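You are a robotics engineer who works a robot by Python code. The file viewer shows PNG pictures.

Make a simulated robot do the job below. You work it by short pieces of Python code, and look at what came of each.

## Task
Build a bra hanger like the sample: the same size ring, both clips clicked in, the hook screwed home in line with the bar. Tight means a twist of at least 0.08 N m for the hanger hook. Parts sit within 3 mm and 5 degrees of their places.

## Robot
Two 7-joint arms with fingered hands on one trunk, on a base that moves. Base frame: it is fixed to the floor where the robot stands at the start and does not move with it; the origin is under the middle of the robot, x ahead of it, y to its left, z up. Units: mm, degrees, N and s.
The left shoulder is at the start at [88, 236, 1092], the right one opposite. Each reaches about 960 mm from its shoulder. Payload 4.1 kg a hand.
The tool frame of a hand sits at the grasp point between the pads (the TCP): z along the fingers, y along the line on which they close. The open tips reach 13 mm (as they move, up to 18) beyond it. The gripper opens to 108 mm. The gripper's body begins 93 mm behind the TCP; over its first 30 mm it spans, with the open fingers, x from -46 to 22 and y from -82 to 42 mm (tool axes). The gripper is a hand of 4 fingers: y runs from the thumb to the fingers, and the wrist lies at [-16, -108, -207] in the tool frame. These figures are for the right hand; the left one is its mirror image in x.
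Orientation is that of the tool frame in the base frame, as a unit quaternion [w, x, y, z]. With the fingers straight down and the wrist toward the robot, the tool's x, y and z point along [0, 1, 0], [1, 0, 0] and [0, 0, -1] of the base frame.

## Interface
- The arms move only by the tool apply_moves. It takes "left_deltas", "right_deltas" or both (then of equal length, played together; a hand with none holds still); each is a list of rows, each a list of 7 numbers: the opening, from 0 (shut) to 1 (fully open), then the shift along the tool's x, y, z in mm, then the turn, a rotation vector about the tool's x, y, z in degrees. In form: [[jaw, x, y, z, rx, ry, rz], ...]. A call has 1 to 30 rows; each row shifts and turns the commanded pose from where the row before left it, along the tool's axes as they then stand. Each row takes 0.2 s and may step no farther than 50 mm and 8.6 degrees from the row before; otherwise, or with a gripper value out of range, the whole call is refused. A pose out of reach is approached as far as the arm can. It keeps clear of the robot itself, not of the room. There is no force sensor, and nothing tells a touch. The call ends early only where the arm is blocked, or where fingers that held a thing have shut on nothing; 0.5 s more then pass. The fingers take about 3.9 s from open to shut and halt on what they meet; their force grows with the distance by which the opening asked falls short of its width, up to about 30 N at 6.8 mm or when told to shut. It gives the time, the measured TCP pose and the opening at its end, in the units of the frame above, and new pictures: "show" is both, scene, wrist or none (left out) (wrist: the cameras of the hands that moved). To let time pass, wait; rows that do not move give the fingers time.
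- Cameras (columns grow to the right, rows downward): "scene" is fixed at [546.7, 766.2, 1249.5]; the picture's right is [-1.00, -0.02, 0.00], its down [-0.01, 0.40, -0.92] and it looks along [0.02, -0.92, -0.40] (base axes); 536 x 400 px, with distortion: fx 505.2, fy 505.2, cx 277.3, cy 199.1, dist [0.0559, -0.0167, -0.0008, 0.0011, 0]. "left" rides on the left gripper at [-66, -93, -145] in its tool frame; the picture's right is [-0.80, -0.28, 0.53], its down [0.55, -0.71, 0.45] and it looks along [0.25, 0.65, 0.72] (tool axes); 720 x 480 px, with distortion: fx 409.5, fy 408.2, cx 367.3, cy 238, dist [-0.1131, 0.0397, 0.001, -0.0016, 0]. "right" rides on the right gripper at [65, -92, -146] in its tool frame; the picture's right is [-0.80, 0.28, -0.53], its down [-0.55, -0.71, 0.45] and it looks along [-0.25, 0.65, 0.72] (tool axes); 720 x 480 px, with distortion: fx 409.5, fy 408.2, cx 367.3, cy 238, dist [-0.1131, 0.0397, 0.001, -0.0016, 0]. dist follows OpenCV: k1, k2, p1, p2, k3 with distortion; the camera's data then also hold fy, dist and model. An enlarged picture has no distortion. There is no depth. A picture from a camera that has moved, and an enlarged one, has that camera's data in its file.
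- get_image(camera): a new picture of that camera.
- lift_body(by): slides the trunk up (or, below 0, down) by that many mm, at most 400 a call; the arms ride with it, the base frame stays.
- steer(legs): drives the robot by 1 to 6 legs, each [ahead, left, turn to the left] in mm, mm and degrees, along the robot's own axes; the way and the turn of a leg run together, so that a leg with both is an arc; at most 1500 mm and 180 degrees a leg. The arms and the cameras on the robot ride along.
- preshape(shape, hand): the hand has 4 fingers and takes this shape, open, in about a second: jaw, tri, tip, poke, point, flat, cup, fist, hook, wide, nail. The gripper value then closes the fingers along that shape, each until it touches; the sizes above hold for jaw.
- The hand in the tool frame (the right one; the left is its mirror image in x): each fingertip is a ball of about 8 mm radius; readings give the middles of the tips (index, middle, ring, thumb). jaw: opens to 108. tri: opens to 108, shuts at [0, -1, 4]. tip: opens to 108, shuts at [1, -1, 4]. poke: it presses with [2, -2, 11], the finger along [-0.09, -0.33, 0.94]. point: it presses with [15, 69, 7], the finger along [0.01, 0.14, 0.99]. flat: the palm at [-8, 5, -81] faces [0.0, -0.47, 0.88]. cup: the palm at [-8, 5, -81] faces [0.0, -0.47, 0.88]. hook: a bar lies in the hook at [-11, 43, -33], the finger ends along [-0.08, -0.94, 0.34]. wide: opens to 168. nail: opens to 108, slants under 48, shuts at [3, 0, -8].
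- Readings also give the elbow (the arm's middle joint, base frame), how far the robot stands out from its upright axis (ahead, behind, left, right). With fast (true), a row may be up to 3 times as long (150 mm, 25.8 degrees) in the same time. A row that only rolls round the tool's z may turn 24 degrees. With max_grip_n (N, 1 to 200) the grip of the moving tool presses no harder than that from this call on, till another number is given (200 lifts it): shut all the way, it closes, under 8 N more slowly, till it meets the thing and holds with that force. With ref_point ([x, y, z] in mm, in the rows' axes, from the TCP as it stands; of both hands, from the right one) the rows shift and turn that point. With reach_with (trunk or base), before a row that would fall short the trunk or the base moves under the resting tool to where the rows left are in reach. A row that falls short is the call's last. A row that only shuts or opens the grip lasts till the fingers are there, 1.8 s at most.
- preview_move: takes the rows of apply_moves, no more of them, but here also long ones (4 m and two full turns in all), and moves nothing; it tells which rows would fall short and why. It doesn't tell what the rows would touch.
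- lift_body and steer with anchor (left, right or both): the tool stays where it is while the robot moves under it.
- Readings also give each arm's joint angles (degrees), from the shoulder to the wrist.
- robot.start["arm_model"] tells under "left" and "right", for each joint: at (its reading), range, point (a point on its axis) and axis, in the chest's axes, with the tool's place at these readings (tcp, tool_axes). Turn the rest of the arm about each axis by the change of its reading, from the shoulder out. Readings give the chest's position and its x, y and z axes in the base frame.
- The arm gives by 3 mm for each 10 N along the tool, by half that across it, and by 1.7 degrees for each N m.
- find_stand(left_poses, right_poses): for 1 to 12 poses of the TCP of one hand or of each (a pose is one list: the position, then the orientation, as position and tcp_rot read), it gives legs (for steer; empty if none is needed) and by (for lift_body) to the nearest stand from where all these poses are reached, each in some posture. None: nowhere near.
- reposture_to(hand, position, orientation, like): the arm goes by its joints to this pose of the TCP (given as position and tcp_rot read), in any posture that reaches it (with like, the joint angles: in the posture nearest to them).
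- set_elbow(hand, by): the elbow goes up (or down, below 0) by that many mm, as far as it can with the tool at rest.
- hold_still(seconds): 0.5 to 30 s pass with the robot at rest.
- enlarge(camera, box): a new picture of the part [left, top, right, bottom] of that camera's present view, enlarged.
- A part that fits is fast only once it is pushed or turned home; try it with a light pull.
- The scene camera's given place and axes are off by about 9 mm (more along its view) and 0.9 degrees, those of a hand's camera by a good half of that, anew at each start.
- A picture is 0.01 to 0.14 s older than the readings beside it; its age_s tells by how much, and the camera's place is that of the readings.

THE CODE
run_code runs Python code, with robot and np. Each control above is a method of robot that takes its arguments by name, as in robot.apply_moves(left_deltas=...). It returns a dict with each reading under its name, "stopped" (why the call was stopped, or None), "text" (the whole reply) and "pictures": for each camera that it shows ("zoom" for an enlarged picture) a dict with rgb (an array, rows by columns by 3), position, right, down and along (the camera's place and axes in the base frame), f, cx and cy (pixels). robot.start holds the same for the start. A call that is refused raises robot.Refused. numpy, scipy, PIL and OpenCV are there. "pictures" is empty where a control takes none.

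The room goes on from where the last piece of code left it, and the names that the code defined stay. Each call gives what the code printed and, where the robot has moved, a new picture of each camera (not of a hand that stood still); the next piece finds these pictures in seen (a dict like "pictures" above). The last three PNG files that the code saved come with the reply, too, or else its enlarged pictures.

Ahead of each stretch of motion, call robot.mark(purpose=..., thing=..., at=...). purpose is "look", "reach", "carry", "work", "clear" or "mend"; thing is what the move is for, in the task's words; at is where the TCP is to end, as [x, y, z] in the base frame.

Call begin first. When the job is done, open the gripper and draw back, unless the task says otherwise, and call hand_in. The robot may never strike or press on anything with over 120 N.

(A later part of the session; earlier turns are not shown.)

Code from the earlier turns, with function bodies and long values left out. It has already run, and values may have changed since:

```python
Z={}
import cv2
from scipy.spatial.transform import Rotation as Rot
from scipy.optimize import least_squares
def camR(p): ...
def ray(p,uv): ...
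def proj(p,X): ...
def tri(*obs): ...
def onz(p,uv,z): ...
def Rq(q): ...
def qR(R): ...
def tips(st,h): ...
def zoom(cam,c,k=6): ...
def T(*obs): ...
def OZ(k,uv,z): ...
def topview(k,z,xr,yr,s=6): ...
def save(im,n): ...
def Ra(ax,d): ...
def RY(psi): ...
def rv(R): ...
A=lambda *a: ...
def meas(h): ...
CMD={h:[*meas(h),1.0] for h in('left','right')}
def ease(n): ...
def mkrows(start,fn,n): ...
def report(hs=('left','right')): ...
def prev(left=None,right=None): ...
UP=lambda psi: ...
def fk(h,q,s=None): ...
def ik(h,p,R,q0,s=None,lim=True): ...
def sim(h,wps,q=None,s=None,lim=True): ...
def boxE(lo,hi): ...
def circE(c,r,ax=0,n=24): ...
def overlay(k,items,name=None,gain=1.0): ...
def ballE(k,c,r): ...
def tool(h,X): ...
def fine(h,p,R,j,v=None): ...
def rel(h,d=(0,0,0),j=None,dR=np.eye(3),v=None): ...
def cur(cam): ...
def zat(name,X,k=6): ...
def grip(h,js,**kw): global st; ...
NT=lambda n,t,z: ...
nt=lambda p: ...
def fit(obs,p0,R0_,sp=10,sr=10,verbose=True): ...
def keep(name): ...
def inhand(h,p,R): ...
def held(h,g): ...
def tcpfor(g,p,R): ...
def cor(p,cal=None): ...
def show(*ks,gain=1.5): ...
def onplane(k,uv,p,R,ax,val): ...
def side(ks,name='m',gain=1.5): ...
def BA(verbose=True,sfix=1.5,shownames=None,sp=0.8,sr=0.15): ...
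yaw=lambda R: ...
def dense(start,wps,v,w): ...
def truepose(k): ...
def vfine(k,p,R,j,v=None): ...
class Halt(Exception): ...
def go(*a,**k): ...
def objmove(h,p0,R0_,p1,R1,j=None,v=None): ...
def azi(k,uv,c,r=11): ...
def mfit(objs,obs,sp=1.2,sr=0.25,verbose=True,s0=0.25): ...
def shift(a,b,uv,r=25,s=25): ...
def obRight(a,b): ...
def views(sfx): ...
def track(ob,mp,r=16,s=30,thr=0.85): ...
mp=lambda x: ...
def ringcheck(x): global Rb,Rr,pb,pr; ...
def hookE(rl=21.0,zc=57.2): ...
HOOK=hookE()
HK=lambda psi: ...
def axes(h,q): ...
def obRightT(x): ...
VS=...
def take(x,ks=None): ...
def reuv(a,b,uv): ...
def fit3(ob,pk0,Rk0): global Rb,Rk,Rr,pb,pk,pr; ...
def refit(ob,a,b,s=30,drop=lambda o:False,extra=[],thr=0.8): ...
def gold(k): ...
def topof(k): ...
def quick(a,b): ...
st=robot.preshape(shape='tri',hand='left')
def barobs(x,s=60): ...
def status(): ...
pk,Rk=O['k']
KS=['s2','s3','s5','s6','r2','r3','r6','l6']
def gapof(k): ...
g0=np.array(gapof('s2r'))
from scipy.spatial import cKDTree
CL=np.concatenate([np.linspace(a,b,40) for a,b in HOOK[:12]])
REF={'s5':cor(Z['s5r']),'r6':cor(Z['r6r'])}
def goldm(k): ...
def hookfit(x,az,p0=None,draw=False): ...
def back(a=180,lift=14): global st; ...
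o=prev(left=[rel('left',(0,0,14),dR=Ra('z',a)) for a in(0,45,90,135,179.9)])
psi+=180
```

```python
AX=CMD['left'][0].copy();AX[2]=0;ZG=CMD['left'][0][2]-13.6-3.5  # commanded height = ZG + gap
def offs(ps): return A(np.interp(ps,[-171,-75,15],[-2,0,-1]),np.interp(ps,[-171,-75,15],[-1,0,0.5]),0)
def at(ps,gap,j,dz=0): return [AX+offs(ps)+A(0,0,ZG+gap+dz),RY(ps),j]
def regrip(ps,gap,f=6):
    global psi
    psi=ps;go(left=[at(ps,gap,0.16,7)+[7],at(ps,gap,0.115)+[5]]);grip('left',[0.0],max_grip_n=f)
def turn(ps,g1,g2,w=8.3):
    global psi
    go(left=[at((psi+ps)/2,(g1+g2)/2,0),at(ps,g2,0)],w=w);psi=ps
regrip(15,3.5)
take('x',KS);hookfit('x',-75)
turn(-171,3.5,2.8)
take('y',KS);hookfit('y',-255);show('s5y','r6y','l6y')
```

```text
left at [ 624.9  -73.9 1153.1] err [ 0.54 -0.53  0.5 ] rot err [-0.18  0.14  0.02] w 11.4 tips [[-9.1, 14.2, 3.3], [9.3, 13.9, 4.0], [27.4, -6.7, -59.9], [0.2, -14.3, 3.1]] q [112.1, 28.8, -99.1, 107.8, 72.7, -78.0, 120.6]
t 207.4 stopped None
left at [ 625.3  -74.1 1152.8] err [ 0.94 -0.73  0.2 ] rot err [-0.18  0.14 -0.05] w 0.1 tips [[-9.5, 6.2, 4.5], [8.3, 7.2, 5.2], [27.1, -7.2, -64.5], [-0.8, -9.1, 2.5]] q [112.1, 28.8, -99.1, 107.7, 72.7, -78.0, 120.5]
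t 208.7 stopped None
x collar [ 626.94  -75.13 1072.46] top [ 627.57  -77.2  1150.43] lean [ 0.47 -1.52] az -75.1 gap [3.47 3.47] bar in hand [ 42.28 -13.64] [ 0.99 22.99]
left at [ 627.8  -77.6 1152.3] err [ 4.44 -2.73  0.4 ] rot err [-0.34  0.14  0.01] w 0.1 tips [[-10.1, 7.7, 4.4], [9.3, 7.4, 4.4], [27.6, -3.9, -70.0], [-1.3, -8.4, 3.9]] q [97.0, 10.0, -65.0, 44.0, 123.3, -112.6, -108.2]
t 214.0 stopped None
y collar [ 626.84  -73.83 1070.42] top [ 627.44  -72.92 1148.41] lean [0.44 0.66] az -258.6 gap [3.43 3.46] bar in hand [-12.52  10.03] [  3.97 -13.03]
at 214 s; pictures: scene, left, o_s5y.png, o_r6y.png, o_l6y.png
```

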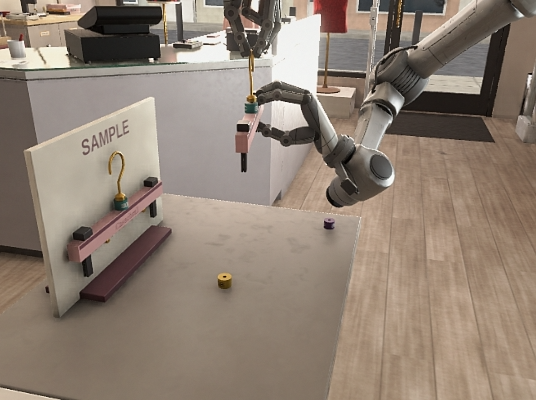

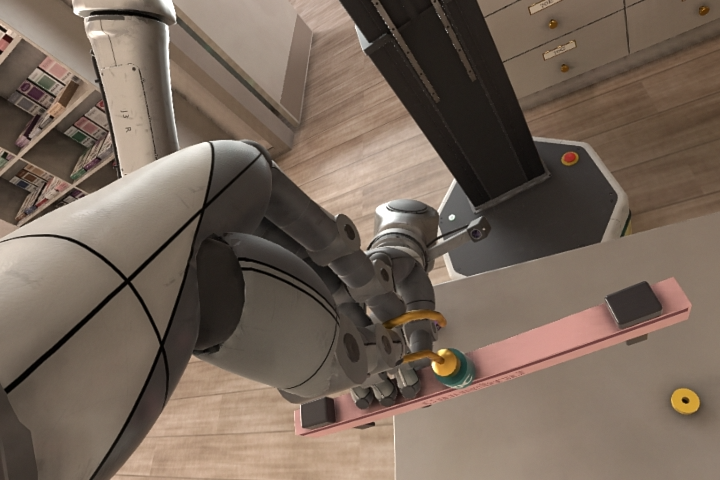

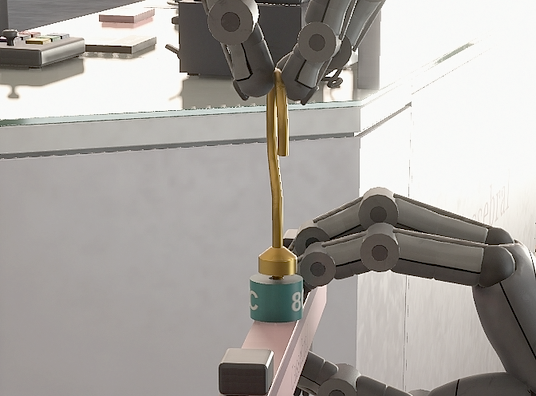

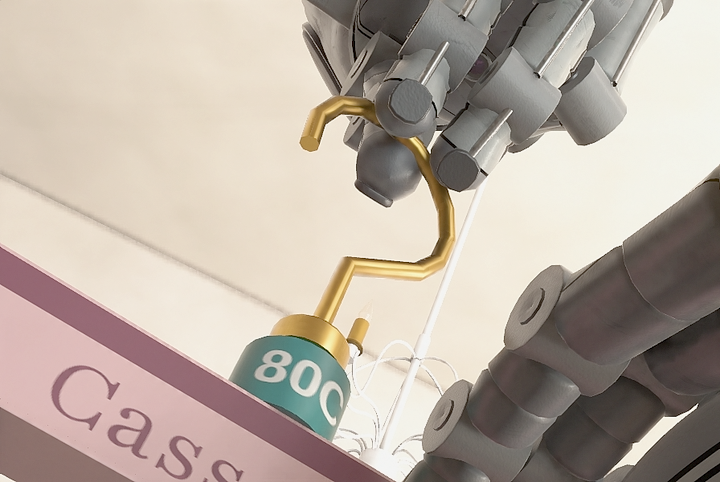

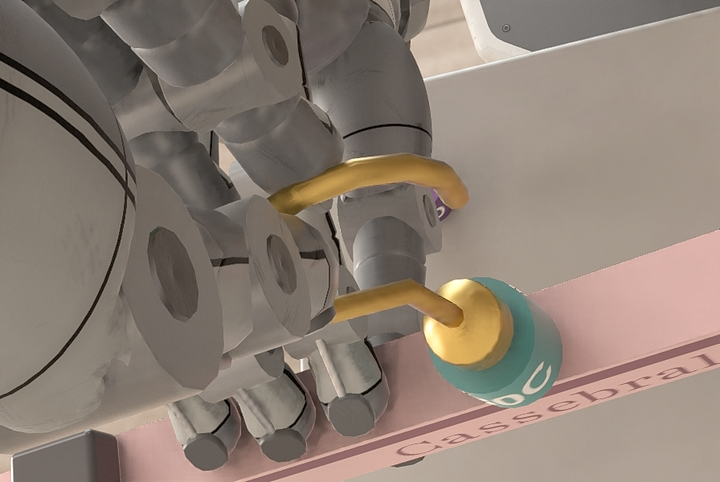

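```python
def offs(ps): return A(np.interp(ps,[-171,-75,15],[-2,0,-1]),np.interp(ps,[-171,-75,15],[-2.6,-0.2,0.8]),np.interp(ps,[-171,-75,15],[0.5,0,0]))
hook_az=-258.6;cnt=0;LOG=[]
def look():
    global cnt,hook_az,gap,pk,Rk
    cnt+=1;x='_%d'%cnt;take(x,KS);pk,Rk=hookfit(x,hook_az)
    hook_az+=(yaw(Rk)-hook_az+180)%360-180
    gap=np.mean(np.array(gapof('s2'+x))-g0+4.0)-0.19*(Rk[1,2]*57.3+0.31);LOG.append((hook_az,gap));print('   => az %.1f gap %.2f'%(hook_az,gap));return x
def report(hs=('left','right')):
    for h in hs:
        p,R=meas(h);print('  ',h,'at',p,'err',p-CMD[h][0],'rot err',rv(R@CMD[h][1].T),'w',st[h+'_width'],'t',st['time_s'])
def stroke(end=-171,f=6):
    global psi,hook_az
    grip('left',[0.17]);look()
    ps=(hook_az-90+60)%180-60
    assert -60<ps<35,ps
    back(ps-psi);regrip(ps,gap,f)
    turn(end,gap,gap-0.9*(ps-end)/360);hook_az-=ps-end-2
    x=look();top=pk+Rk@A(0,0,78);assert np.linalg.norm(top[:2]-A(627.5,-75.5))<5
    return x
x=stroke();x=stroke();show('s5'+x,'r6'+x)
```

```text
left at [ 625.5  -74.9 1150.7] err [ 2.14 -0.03 -1.2 ] rot err [-0.07 -0.09  0.17] w 19.6 t 216.5
_1 collar [ 626.45  -74.62 1071.24] top [ 627.36  -74.95 1149.24] lean [ 0.67 -0.24] az -258.5 gap [3.19 3.24] bar in hand [12.46 -5.79] [0.21 6.25]
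   => az -258.5 gap 3.20
   left at [ 624.3  -77.8 1166.6] err [ 0.94 -2.93  0.7 ] rot err [ 0.07  0.09 -0.1 ] w 19.6 t 220.0
   left at [ 626.5  -74.6 1152.9] err [ 2.1  -1.49  0.6 ] rot err [ 0.   0.  -0.1] w 12.1 t 222.1
   left at [ 626.6  -74.5 1152.8] err [ 2.2  -1.39  0.5 ] rot err [ 0.07  0.09 -0.1 ] w 0.0 t 223.4
   left at [ 625.6  -77.2 1151.5] err [ 2.24 -0.73 -0.84] rot err [ 0.22  0.26 -0.08] w 0.0 t 228.6
_2 collar [ 626.07  -74.45 1070.07] top [ 626.06  -75.29 1148.07] lean [-0.01 -0.62] az -436.0 gap [2.81 2.78] bar in hand [13.28 12.96] [10.83  8.23]
   => az -436.0 gap 2.85
   left at [ 623.4  -77.8 1151.9] err [ 0.04 -1.33 -0.44] rot err [ 0.31  0.19 -0.08] w 16.7 t 231.0
_3 collar [ 626.6   -74.52 1070.7 ] top [ 627.29  -75.65 1148.69] lean [ 0.51 -0.83] az -435.7 gap [2.74 2.75] bar in hand [18.83  0.15] [ 4.52 10.97]
   => az -435.7 gap 2.84
   left at [ 626.   -78.2 1166.9] err [ 2.64 -1.73  0.56] rot err [ 0.25 -0.05  0.08] w 16.6 t 234.7
   left at [ 625.2  -77.2 1151.3] err [ 0.83 -4.12 -0.64] rot err [ 0.25 -0.05  0.08] w 13.4 t 236.0
   left at [ 625.   -77.  1151.2] err [ 0.63 -3.92 -0.74] rot err [ 0.25 -0.05  0.08] w 0.1 t 238.1
   left at [ 626.1  -79.1 1152.6] err [ 2.74 -2.63  0.62] rot err [-0.26  0.22 -0.08] w 0.1 t 243.3
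_4 collar [ 627.48  -75.35 1070.61] top [ 628.09  -77.48 1148.58] lean [ 0.45 -1.56] az -620.0 gap [2.12 2.03] bar in hand [45.    8.25] [13.51 30.73]
   => az -620.0 gap 2.31
at 243 s; pictures: scene, o_s5_4.png, o_r6_4.png
```

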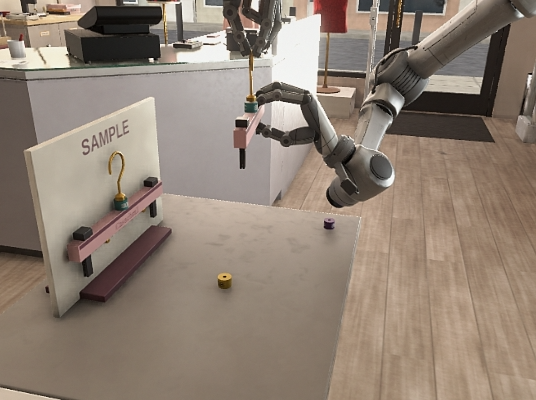

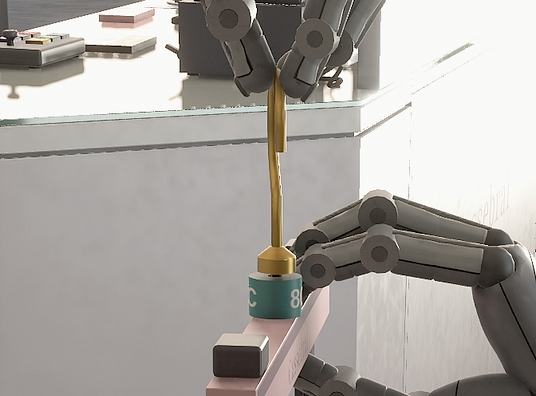

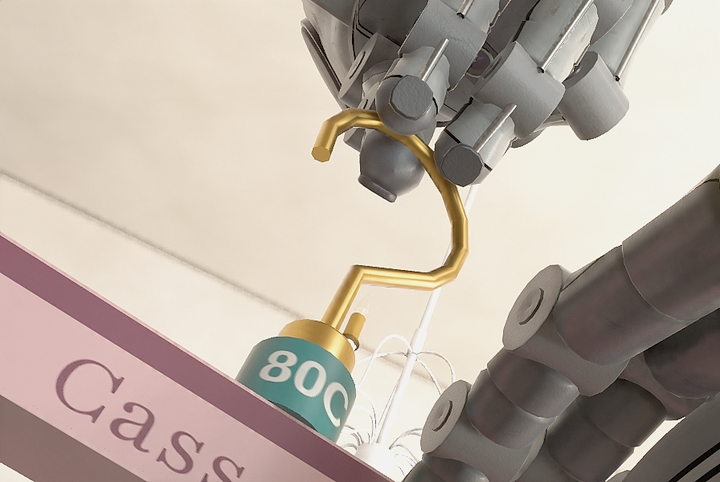

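```python
import inspect
robot.mark(purpose="work",thing="hook",at=[626,-77,1151])
x=stroke()
print(x, Z.keys() if False else '')
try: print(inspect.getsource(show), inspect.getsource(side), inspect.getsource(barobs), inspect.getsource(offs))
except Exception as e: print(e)
```

```text
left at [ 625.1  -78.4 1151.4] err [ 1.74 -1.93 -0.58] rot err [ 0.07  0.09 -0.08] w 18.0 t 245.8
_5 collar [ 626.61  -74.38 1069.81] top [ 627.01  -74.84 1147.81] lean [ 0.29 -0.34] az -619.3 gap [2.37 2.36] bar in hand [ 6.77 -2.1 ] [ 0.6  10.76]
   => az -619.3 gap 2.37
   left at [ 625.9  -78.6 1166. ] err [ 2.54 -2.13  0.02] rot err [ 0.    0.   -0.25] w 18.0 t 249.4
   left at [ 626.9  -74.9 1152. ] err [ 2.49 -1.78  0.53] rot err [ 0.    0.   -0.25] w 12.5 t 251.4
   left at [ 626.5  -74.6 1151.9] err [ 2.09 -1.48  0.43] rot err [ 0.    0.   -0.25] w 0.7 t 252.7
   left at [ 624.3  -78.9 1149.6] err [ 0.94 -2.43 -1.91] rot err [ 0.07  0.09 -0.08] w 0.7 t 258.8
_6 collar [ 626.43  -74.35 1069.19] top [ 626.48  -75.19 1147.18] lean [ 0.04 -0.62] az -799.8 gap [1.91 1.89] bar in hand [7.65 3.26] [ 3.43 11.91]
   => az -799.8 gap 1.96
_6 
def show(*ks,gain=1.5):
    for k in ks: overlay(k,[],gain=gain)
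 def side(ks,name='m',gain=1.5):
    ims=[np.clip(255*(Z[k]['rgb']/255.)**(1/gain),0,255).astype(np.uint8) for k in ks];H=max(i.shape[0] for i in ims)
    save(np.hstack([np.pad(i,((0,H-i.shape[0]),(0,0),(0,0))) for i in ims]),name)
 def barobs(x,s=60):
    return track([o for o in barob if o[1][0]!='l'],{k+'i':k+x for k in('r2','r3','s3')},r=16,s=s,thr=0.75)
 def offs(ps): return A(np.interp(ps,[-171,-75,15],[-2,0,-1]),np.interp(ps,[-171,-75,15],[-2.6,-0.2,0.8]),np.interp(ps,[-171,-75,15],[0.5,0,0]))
at 259 s; pictures: scene, 619_zoom.png, 620_zoom.png, 621_zoom.png
```

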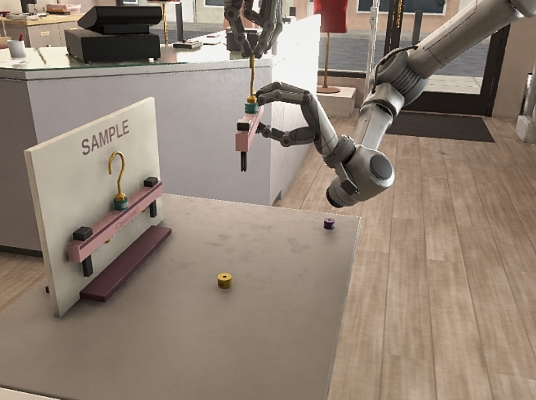

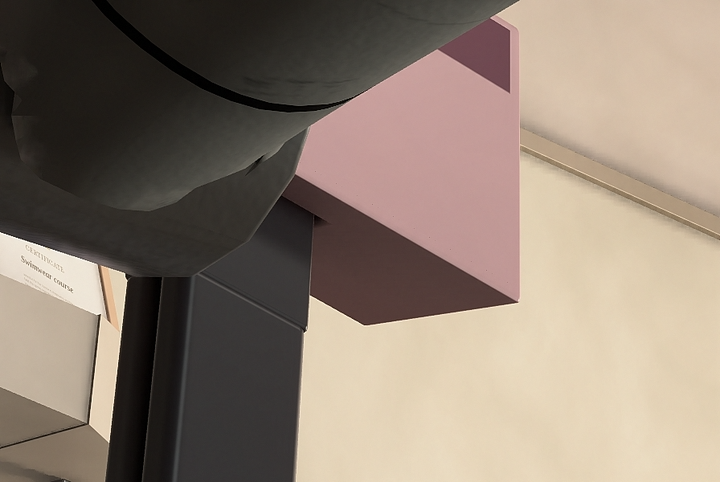

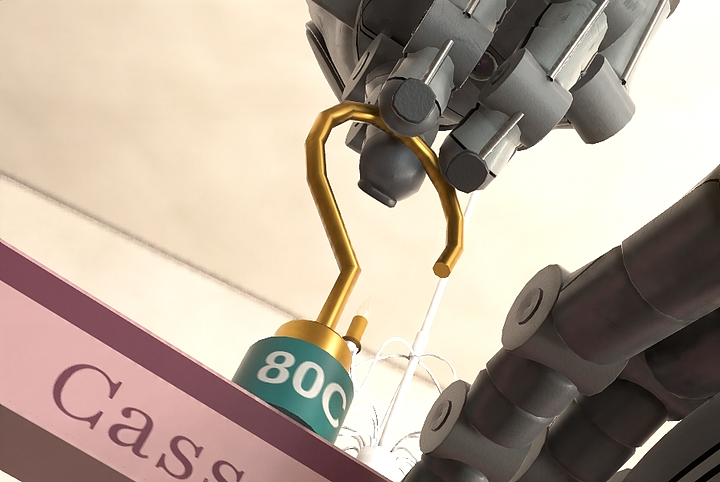

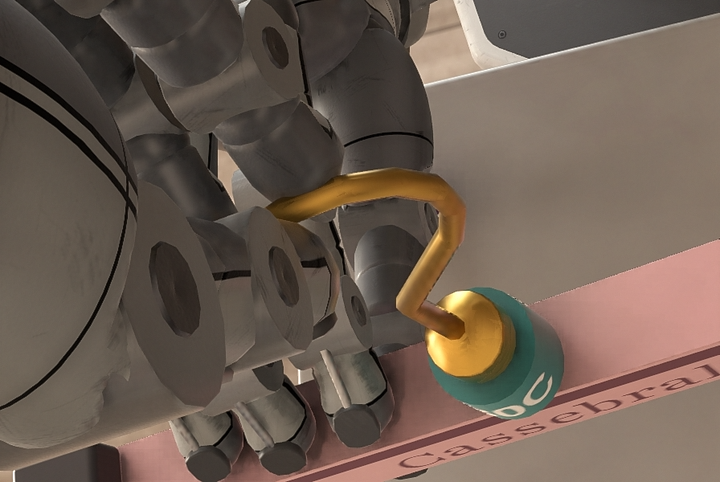

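```python
x=stroke()
side(['s2'+x,'s2_6'],'m')
print(VS)
```

```text
left at [ 624.   -78.8 1149.4] err [ 0.64 -2.33 -2.11] rot err [ 0.07  0.09 -0.08] w 17.8 t 260.5
_7 collar [ 626.26  -74.24 1069.4 ] top [ 627.08  -74.98 1147.39] lean [ 0.6  -0.54] az -799.9 gap [1.93 1.9 ] bar in hand [ 5.78 -1.63] [0.82 9.68]
   => az -799.9 gap 1.96
   left at [ 625.3  -77.3 1163.7] err [ 1.94 -0.83 -1.81] rot err [-0.25  0.06 -0.29] w 17.8 t 263.4
   left at [ 627.5  -75.3 1150.6] err [ 3.08 -2.17 -0.46] rot err [ 0.09 -0.07 -0.29] w 12.7 t 265.4
   left at [ 627.4  -75.4 1150.8] err [ 2.98 -2.27 -0.26] rot err [ 0.1  -0.24 -0.29] w 0.3 t 266.9
   left at [ 624.9  -78.1 1150.4] err [ 1.54 -1.63 -0.71] rot err [ 0.06  0.25 -0.08] w 0.1 t 272.0
_8 collar [ 625.76  -74.39 1068.7 ] top [ 625.92  -75.46 1146.7 ] lean [ 0.12 -0.78] az -981.1 gap [1.45 1.33] bar in hand [13.65  9.83] [ 8.93 13.5 ]
   => az -981.1 gap 1.48
{'l1': ('left', (410, 295), 2.2), 'r4': ('right', (np.float64(347.62172084167065), np.float64(160.05942992956886)), 2.5), 's1': ('scene', (np.float64(252.9858666083443), np.float64(72.58432543139162)), 3.8), 's2': ('scene', (252, 103), 9), 'r5': ('right', (335, 205), 4.5), 'l2': ('left', (500, 440), 6), 's3': ('scene', (247, 135), 6), 'r2': ('right', (70, 110), 4), 'r3': ('right', (500, 410), 6), 'l3': ('left', (290, 405), 3), 's4': ('scene', (250, 42), 9), 's5': ('scene', (249, 82), 4), 'r6': ('right', (345, 175), 2.6), 'l6': ('left', (410, 335), 3.2), 's6': ('scene', (250, 58), 6)}
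at 272 s; pictures: scene, m.png
```

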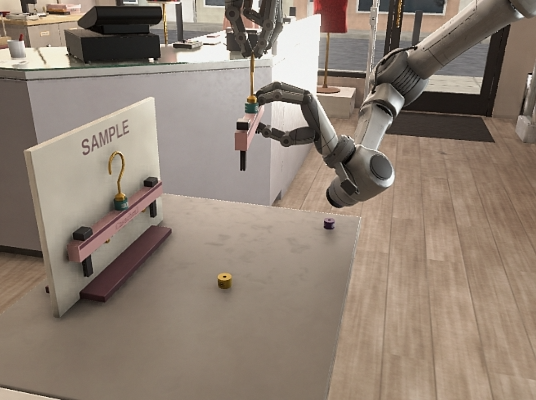

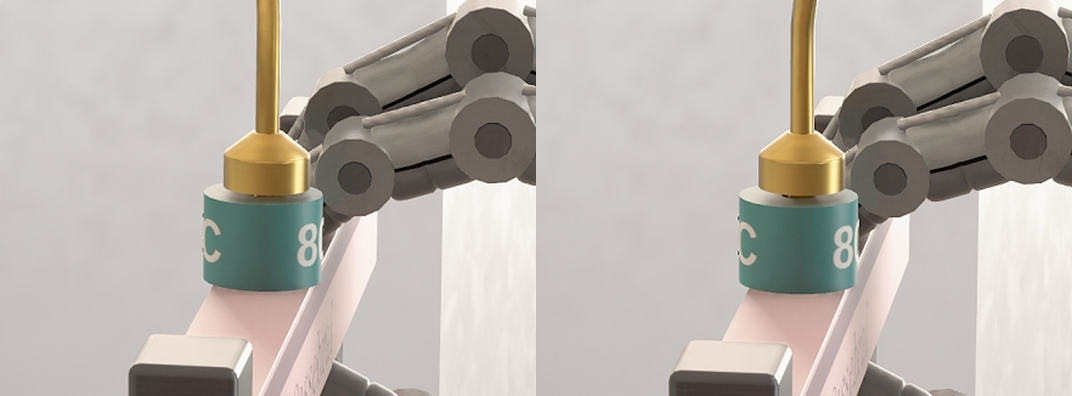

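```python
x=stroke()
side(['s2'+x,'s2_8'],'m')
```

```text
left at [ 624.   -77.9 1149.7] err [ 0.64 -1.43 -1.41] rot err [ 0.09 -0.07 -0.08] w 17.2 t 274.5
_9 collar [ 626.53  -74.3  1069.  ] top [ 626.88  -74.62 1147.  ] lean [ 0.26 -0.24] az -981.0 gap [1.47 1.41] bar in hand [ 3.06 10.73] [8.06 5.48]
   => az -981.0 gap 1.43
   left at [ 623.9  -79.7 1165.9] err [ 0.54 -3.23  0.79] rot err [ 0.01 -0.16 -0.22] w 17.2 t 278.1
   left at [ 625.9  -74.7 1152.1] err [ 1.47 -1.56  1.57] rot err [ 0.01 -0.16 -0.22] w 12.2 t 280.2
   left at [ 625.9  -74.8 1152.4] err [ 1.47 -1.66  1.87] rot err [ 0.1  -0.24 -0.22] w 1.0 t 281.7
   left at [ 623.8  -77.3 1150. ] err [ 0.44 -0.83 -0.58] rot err [-0.01  0.16 -0.08] w 0.1 t 287.6
_10 collar [ 625.12  -73.67 1067.19] top [ 623.99  -73.55 1145.18] lean [-0.83  0.09] az -1154.5 gap [1.19 1.19] bar in hand [-18.06  -3.94] [-6.2   1.22]
   => az -1154.5 gap 1.12
at 288 s; pictures: scene, m.png
```

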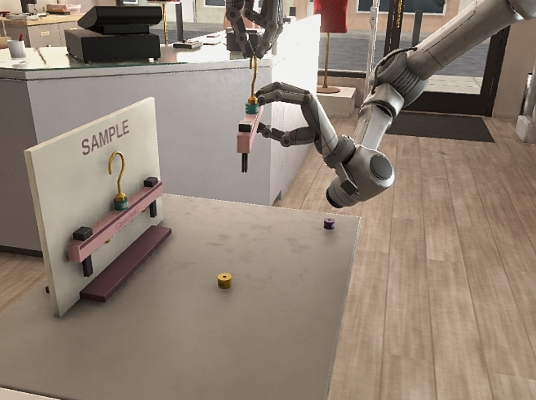

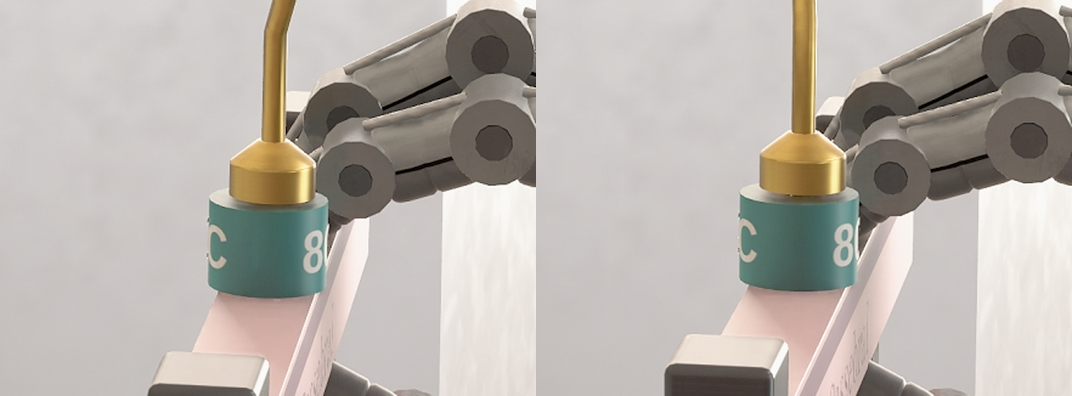

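```python
side(['r6_10','r6_8'],'m1');side(['l6_10','l6_8'],'m2');side(['s6_10','s6_8'],'m3')
print(meas('left'),meas('right'))
print(st['text'])
```

```text
(array([ 623.8,  -77.3, 1150. ]), array([[ 0.16, -0.99, -0.  ],
       [-0.99, -0.16, -0.  ],
       [-0.  ,  0.  , -1.  ]])) (array([ 622.9, -115.7, 1035.1]), array([[ 0.  ,  0.  ,  1.  ],
       [ 1.  , -0.04,  0.  ],
       [ 0.04,  1.  , -0.  ]]))
time_s: 287.6
left_position: [623.8, -77.3, 1150.0]
left_tcp_rot: [0.001, 0.76, -0.65, -0.001]
left_width: 0.1
left_shape: tri
left_fingertips: [[-9.2, 8.4, 3.9], [8.5, 5.8, 4.1], [27.6, -4.1, -70.9], [-0.1, -9.2, 2.8]]
left_joint angles: [98.3, 10.6, -68.3, 44.8, 126.7, -111.4, -108.4]
left_elbow: [460.3, 144.1, 1357.4]
right_position: [622.9, -115.7, 1035.1]
right_tcp_rot: [0.49, 0.51, 0.49, 0.51]
right_width: 24.6
right_shape: jaw
right_fingertips: [[8.7, 18.9, 2.7], [-10.0, 19.6, 3.7], [-26.2, 21.1, 0.2], [-0.8, -17.2, 1.1]]
right_joint angles: [39.1, 37.4, -82.9, 89.7, -82.9, -92.5, 125.7]
right_elbow: [318.3, -419.1, 1057.0]
left joints allow a turn about the tool's z of: [10.0, -100.0]
trunk travel left (down, up): [-804.0, 136.0]
robot x, y, heading: [-5.8, 0.4, -0.3]
stands out: [794.0, 289.0, 311.0, 495.0]
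chest position: [5.8, -2.4, 1293.3]
chest axes: [[1.0, 0.0, -0.0047], [0.0, 1.0, 0.0011], [0.0047, -0.0011, 1.0]]
at 288 s; pictures: m1.png, m2.png, m3.png
```

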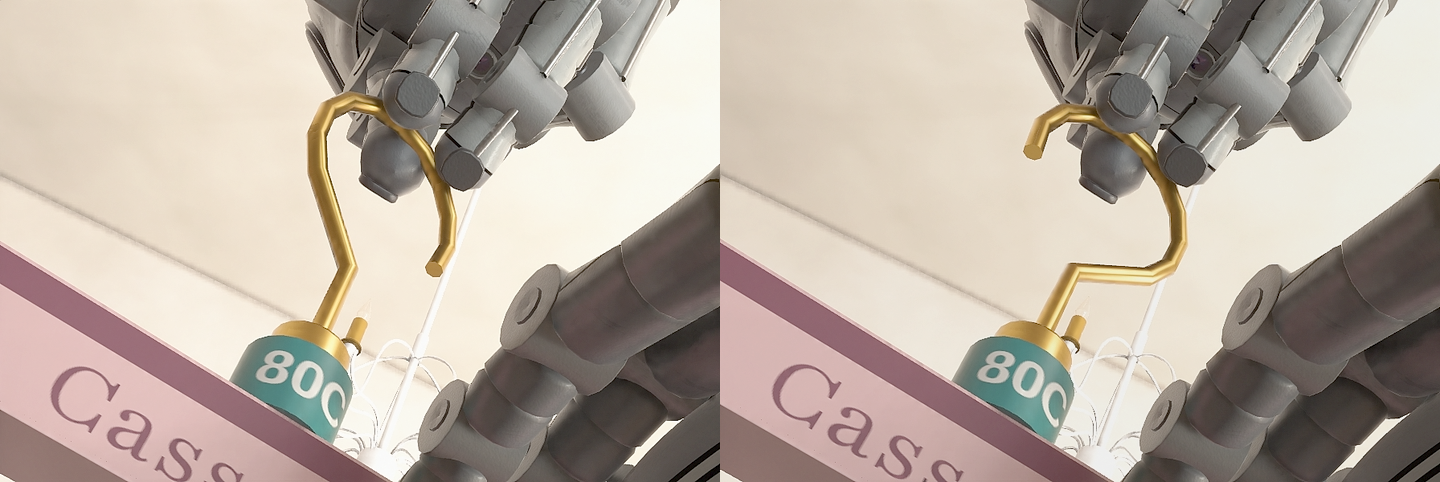

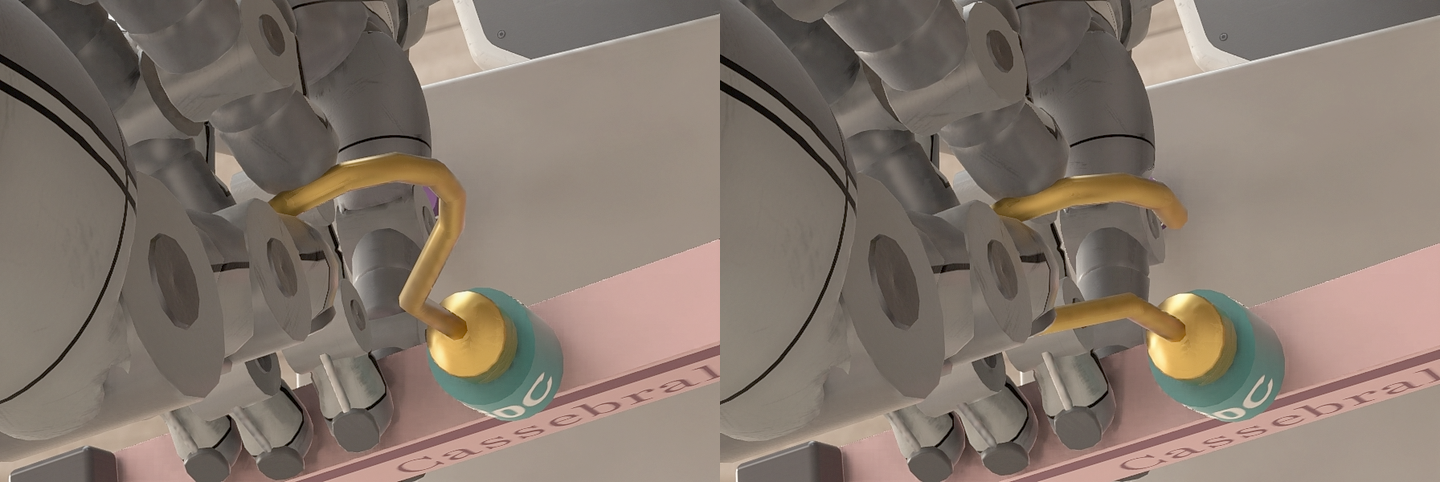

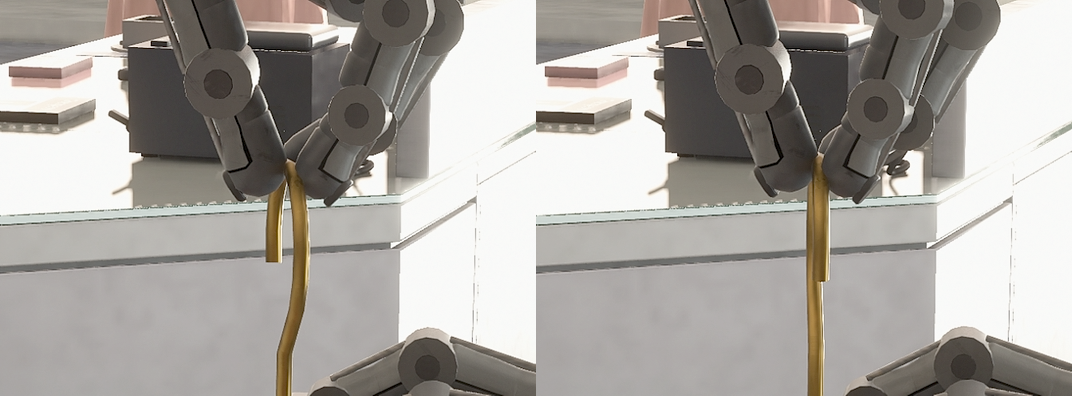

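```python
ZG-=1.5
x=stroke()
side(['s2'+x,'s2_11'],'m1');side(['s6'+x,'s6_8'],'m2');side(['l6'+x,'r6'+x],'m3')
```

```text
left at [ 623.5  -77.7 1149.5] err [ 0.14 -1.23 -1.08] rot err [ 0.06  0.25 -0.08] w 20.4 t 289.3
_11 collar [ 625.87  -74.47 1068.87] top [ 626.64  -75.75 1146.86] lean [ 0.57 -0.94] az -1154.4 gap [1.04 0.96] bar in hand [ 15.66 -17.5 ] [-6.65 17.96]
   => az -1154.4 gap 1.12
   left at [ 623.8  -78.6 1164.5] err [ 0.44 -2.13 -0.08] rot err [ 0.    0.   -0.21] w 20.4 t 292.9
   left at [ 624.9  -76.  1147.7] err [ 0.54 -2.93 -1.02] rot err [ 0.   0.  -0.3] w 13.3 t 295.0
   left at [ 625.   -76.  1147.3] err [ 0.64 -2.93 -1.42] rot err [ 0.   0.  -0.3] w 1.3 t 296.3
   left at [ 625.1  -78.9 1147.5] err [ 1.74 -2.43 -1.26] rot err [-0.07 -0.09 -0.24] w 0.1 t 302.4
_12 collar [ 626.4   -74.46 1067.97] top [ 625.94  -74.7  1145.97] lean [-0.34 -0.18] az -1338.9 gap [0.59 0.59] bar in hand [ 8.08 -6.2 ] [-0.8  11.13]
   => az -1338.9 gap 0.57
at 302 s; pictures: scene, m1.png, m2.png, m3.png
```

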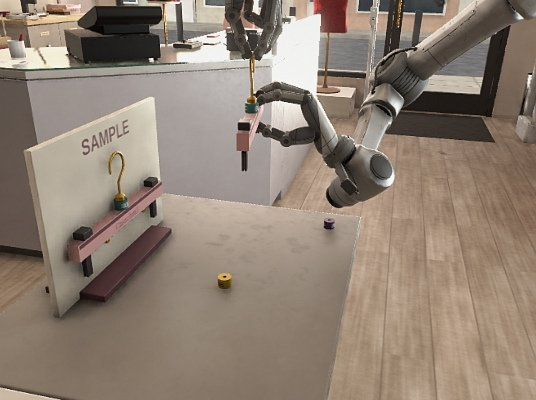

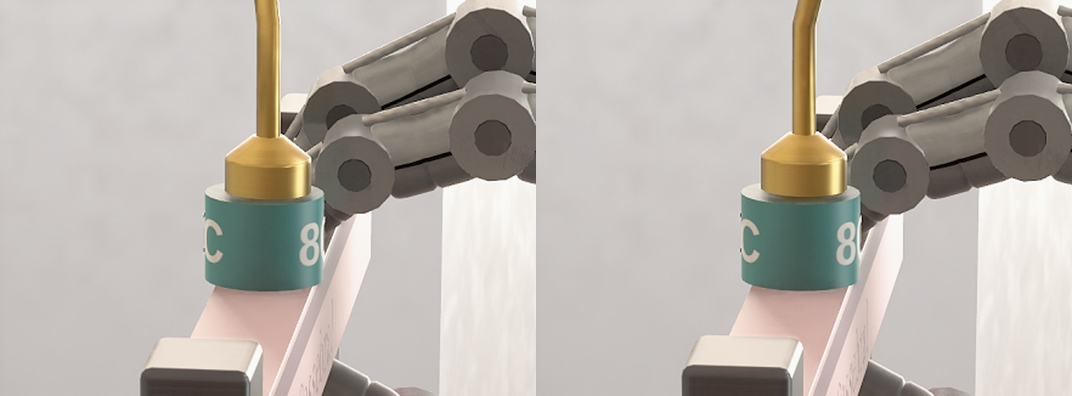

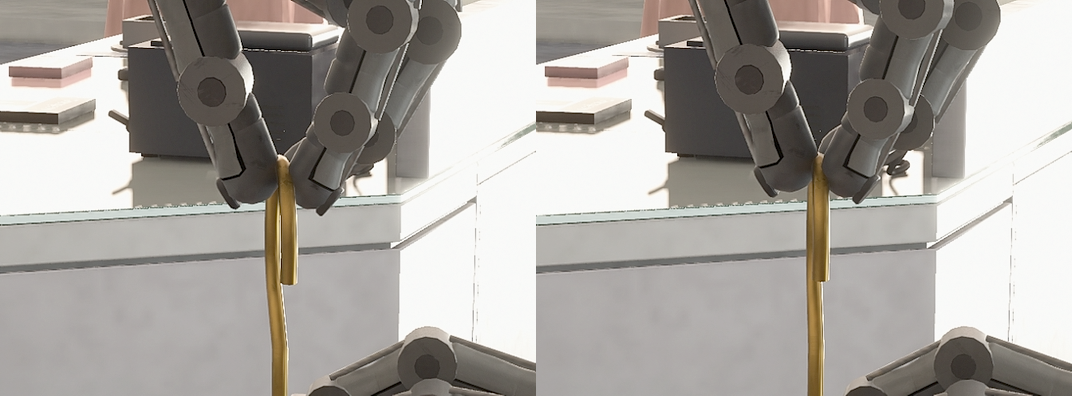

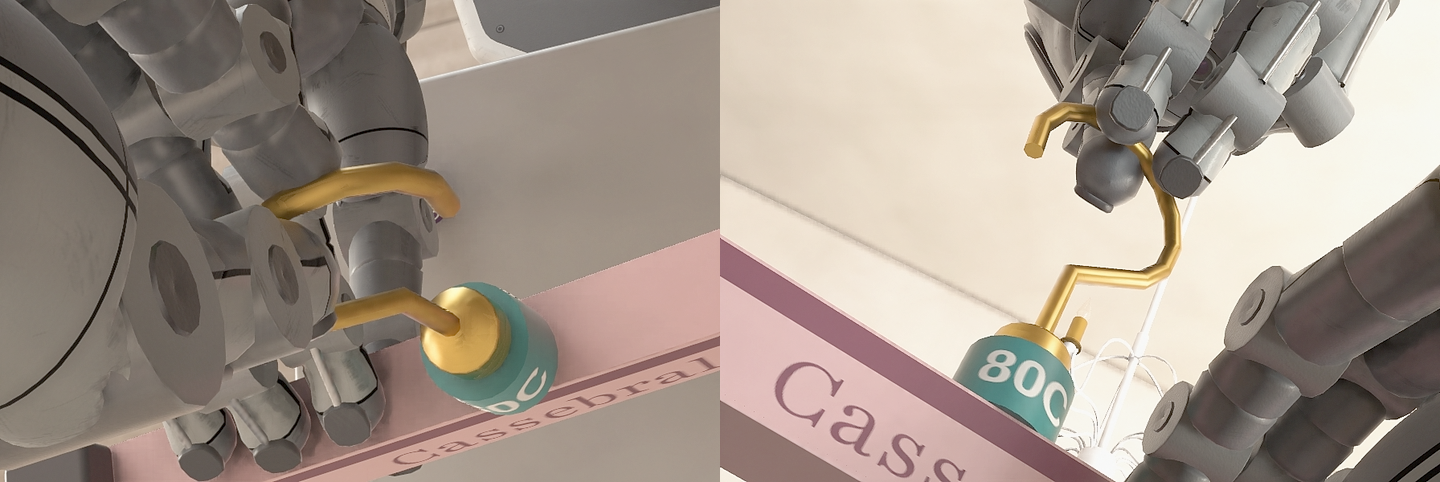

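```python
import cv2
def crop(k,box,s=6):
    im=Z[k]['rgb'][box[1]:box[3],box[0]:box[2]];im=np.clip(255*(im/255.)**(1/1.5),0,255).astype(np.uint8);return cv2.resize(im,None,fx=s,fy=s,interpolation=cv2.INTER_CUBIC)
save(np.vstack([crop('s2_%d'%i,(195,170,335,220),7) for i in (8,11,12)]),'m1')
for i in (6,8,11,12):
    im=Z['s2_%d'%i]['rgb'].astype(float);print(i)
    print([(r,)+tuple(int(v) for v in im[r,258:274].mean(0)) for r in range(192,210)])
print(Z['s2_12']['f']/868)
```

```text
6
[(192, 97, 62, 20), (193, 97, 62, 21), (194, 100, 67, 29), (195, 77, 50, 18), (196, 42, 22, 0), (197, 33, 17, 0), (198, 44, 30, 11), (199, 53, 40, 21), (200, 54, 42, 24), (201, 54, 43, 26), (202, 54, 45, 28), (203, 54, 47, 31), (204, 56, 53, 38), (205, 57, 58, 44), (206, 62, 69, 56), (207, 56, 70, 59), (208, 38, 58, 50), (209, 34, 57, 50)]
8
[(192, 98, 62, 21), (193, 98, 63, 23), (194, 95, 64, 28), (195, 64, 41, 11), (196, 41, 25, 3), (197, 52, 39, 20), (198, 52, 39, 21), (199, 52, 41, 22), (200, 52, 44, 26), (201, 53, 48, 31), (202, 55, 55, 39), (203, 57, 62, 47), (204, 56, 68, 55), (205, 45, 63, 53), (206, 36, 59, 51), (207, 35, 60, 52), (208, 34, 59, 52), (209, 34, 59, 52)]
11
[(192, 100, 64, 22), (193, 101, 64, 22), (194, 99, 63, 21), (195, 101, 68, 28), (196, 84, 58, 25), (197, 52, 34, 9), (198, 50, 37, 17), (199, 52, 43, 24), (200, 51, 45, 27), (201, 53, 50, 33), (202, 57, 60, 44), (203, 59, 68, 55), (204, 50, 66, 55), (205, 37, 59, 50), (206, 32, 57, 49), (207, 34, 59, 52), (208, 34, 59, 51), (209, 34, 58, 51)]
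12
[(192, 101, 65, 23), (193, 100, 65, 22), (194, 99, 64, 22), (195, 98, 64, 22), (196, 96, 63, 21), (197, 95, 63, 22), (198, 92, 66, 30), (199, 69, 53, 27), (200, 56, 50, 31), (201, 56, 55, 40), (202, 56, 59, 44), (203, 56, 63, 49), (204, 56, 69, 57), (205, 42, 61, 52), (206, 33, 56, 48), (207, 34, 59, 52), (208, 34, 59, 52), (209, 34, 59, 52)]
5.2086405529953925
at 302 s; pictures: m1.png
```

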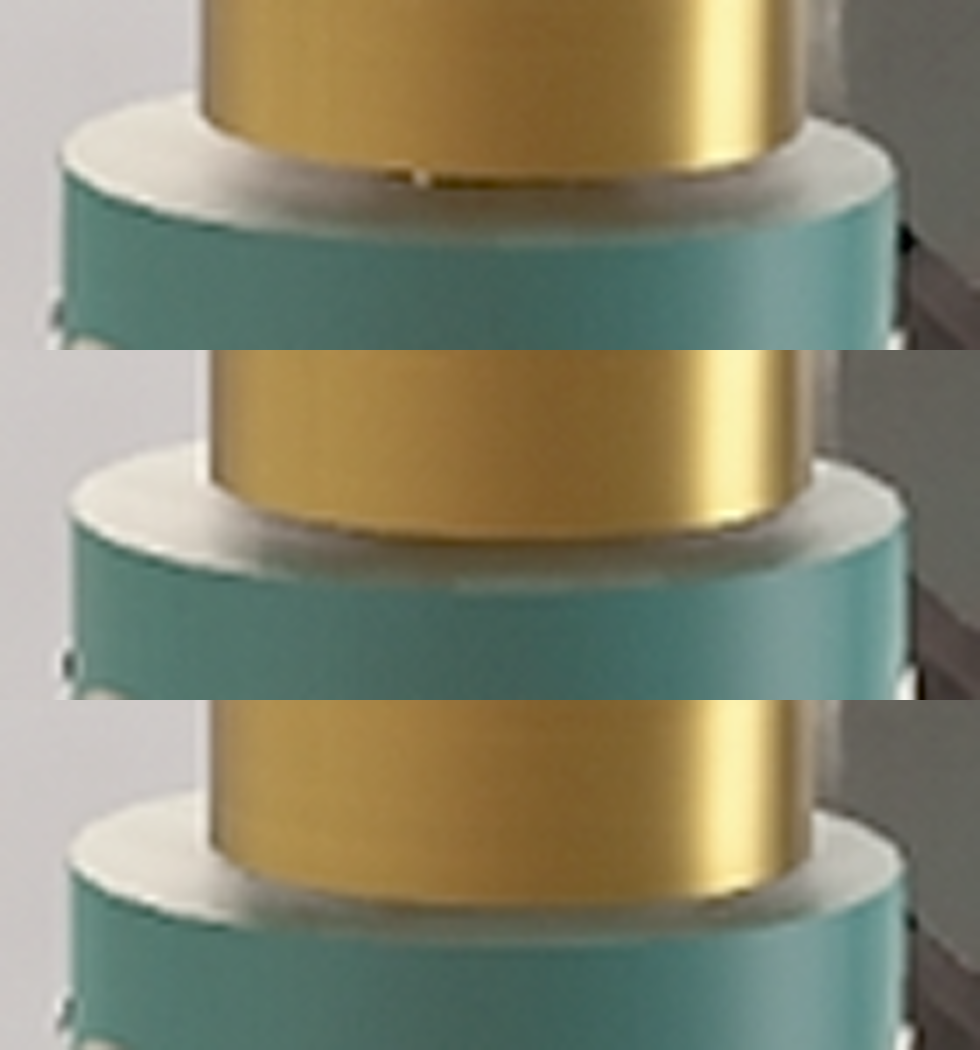

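```python
Z['smp']=zoom('scene',(120,201),9)
q=Z['smp'];save(crop('smp',(195,130,335,290),6),'m1')
im=q['rgb'].astype(float)
print(q['along'],np.degrees(np.arcsin(-q['along'][2])),q['f'])
r,g,b=im[...,0],im[...,1],im[...,2];te=(g-r)/(r+g+b+1);ys,xs=np.nonzero(te>0.06);print(xs.min(),xs.max(),ys.min(),ys.max());cx=int(xs.mean())
print([(r,)+tuple(int(v) for v in im[r,cx-6:cx+7].mean(0)) for r in range(185,225)])
```

```text
[ 0.02 -0.92 -0.4 ] 23.359558107826054 4550.4
204 338 163 284
[(185, 95, 66, 22), (186, 95, 65, 22), (187, 95, 65, 22), (188, 96, 66, 23), (189, 97, 67, 23), (190, 96, 66, 23), (191, 94, 66, 23), (192, 92, 64, 22), (193, 90, 64, 21), (194, 88, 64, 22), (195, 84, 65, 27), (196, 71, 60, 31), (197, 50, 50, 30), (198, 39, 47, 35), (199, 41, 55, 45), (200, 43, 60, 50), (201, 44, 64, 54), (202, 46, 70, 59), (203, 46, 71, 61), (204, 40, 65, 56), (205, 34, 59, 52), (206, 34, 59, 53), (207, 34, 59, 53), (208, 34, 59, 53), (209, 34, 59, 53), (210, 34, 59, 53), (211, 34, 59, 53), (212, 34, 59, 53), (213, 34, 59, 53), (214, 34, 59, 53), (215, 34, 59, 53), (216, 34, 59, 53), (217, 34, 59, 53), (218, 34, 59, 53), (219, 34, 59, 53), (220, 33, 58, 52), (221, 34, 58, 52), (222, 34, 58, 52), (223, 34, 58, 52), (224, 34, 57, 51)]
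at 302 s; pictures: m1.png
```

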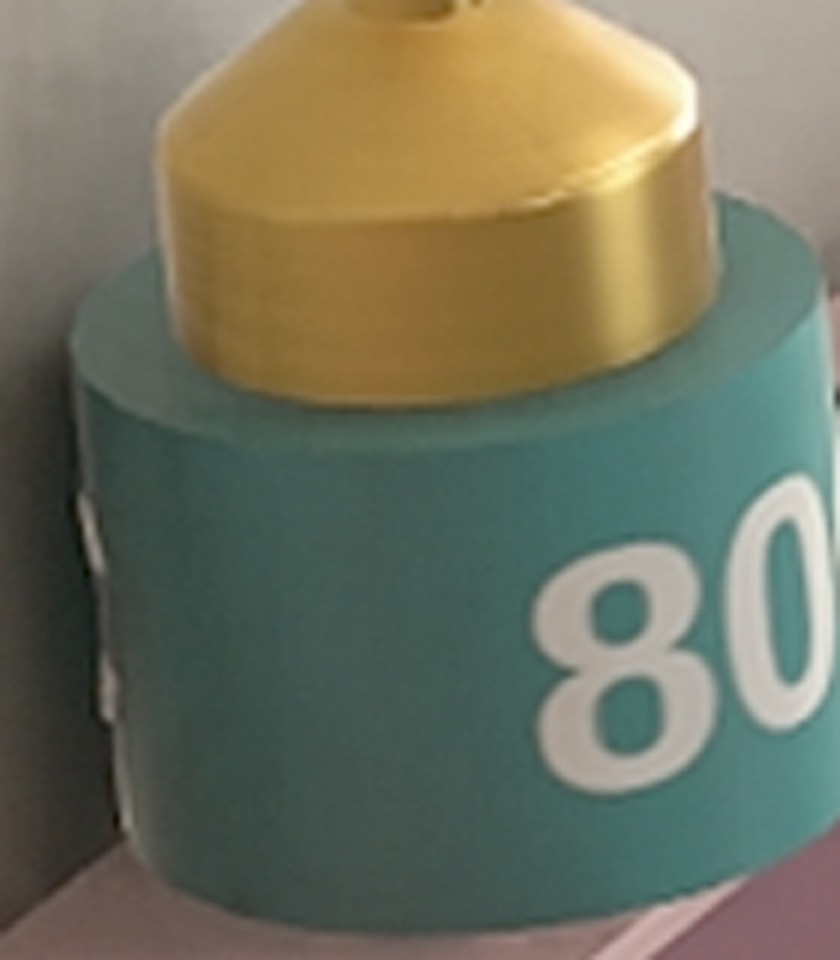

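```python
def edges(k):
    im=Z[k]['rgb'].astype(float);r,g,b=im[...,0],im[...,1],im[...,2];te=(g-r)/(r+g+b+1);ys,xs=np.nonzero(te[170:330]>0.06);cx=int(round((np.percentile(xs,.5)+np.percentile(xs,99.5))/2))
    p=im[:,cx-8:cx+9].mean(1);j=185+np.nonzero(p[185:,0]<75)[0][0];yc=j-1+(p[j-1,0]-75)/(p[j-1,0]-p[j,0])
    j=235-np.nonzero(p[235::-1,0]>45)[0][0];yr=j+(p[j,0]-45)/(p[j,0]-p[j+1,0]);return yr-yc
print([edges('s2_%d'%i) for i in range(5,13)])
ZG+=0.3
x=stroke(end=-105)
print(edges('s2'+x))
side(['s2'+x,'s2_13'],'m1');side(['s6'+x,'s3'+x],'m2');side(['l6'+x,'r6'+x],'m3')
```

```text
[np.float64(14.83777723192), np.float64(12.566049894136057), np.float64(12.546069331135328), np.float64(10.184025493421046), np.float64(10.560439560439562), np.float64(8.310869565217388), np.float64(8.06876811594202), np.float64(6.046009893319052)]
   left at [ 624.9  -79.  1147.9] err [ 1.54 -2.53 -0.86] rot err [-0.09  0.07 -0.24] w 15.6 t 304.1
_13 collar [ 626.53  -73.99 1067.77] top [ 627.18  -73.64 1145.77] lean [0.48 0.26] az -1338.8 gap [0.7  0.71] bar in hand [-9.72 -0.95] [-1.14  0.12]
   => az -1338.8 gap 0.60
   left at [ 625.1  -79.7 1161.9] err [ 1.74 -3.23 -0.86] rot err [ 0.07  0.09 -0.28] w 16.0 t 307.8
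   left at [ 625.3  -73.8 1146.6] err [ 0.9  -0.69 -1.9 ] rot err [ 0.07  0.09 -0.28] w 10.3 t 309.8
   left at [ 625.5  -74.  1146.3] err [ 1.1  -0.89 -2.2 ] rot err [ 0.09 -0.07 -0.28] w 0.3 t 311.5
   left at [ 625.1  -77.4 1147. ] err [ 0.36 -2.58 -1.36] rot err [-0.01 -0.11 -0.06] w 0.4 t 315.2
_14 collar [ 625.51  -54.13 1072.29] top [ 624.4   -83.06 1144.72] lean [ -0.81 -21.25] az -1449.6 gap [0.56 0.46] bar in hand [25.65  0.63] [-32.12  45.  ]
   => az -1449.1 gap 4.49
Traceback (most recent call last):
  File "code147", line 7, in <module>
    x=stroke(end=-105)
  File "code138", line 19, in stroke
    x=look();top=pk+Rk@A(0,0,78);assert np.linalg.norm(top[:2]-A(627.5,-75.5))<5
                                        ^^^^^^^^^^^^^^^^^^^^^^^^^^^^^^^^^^^^^^^^
AssertionError
at 315 s; pictures: scene, right, left, 708_zoom.png, 709_zoom.png, 710_zoom.png
```

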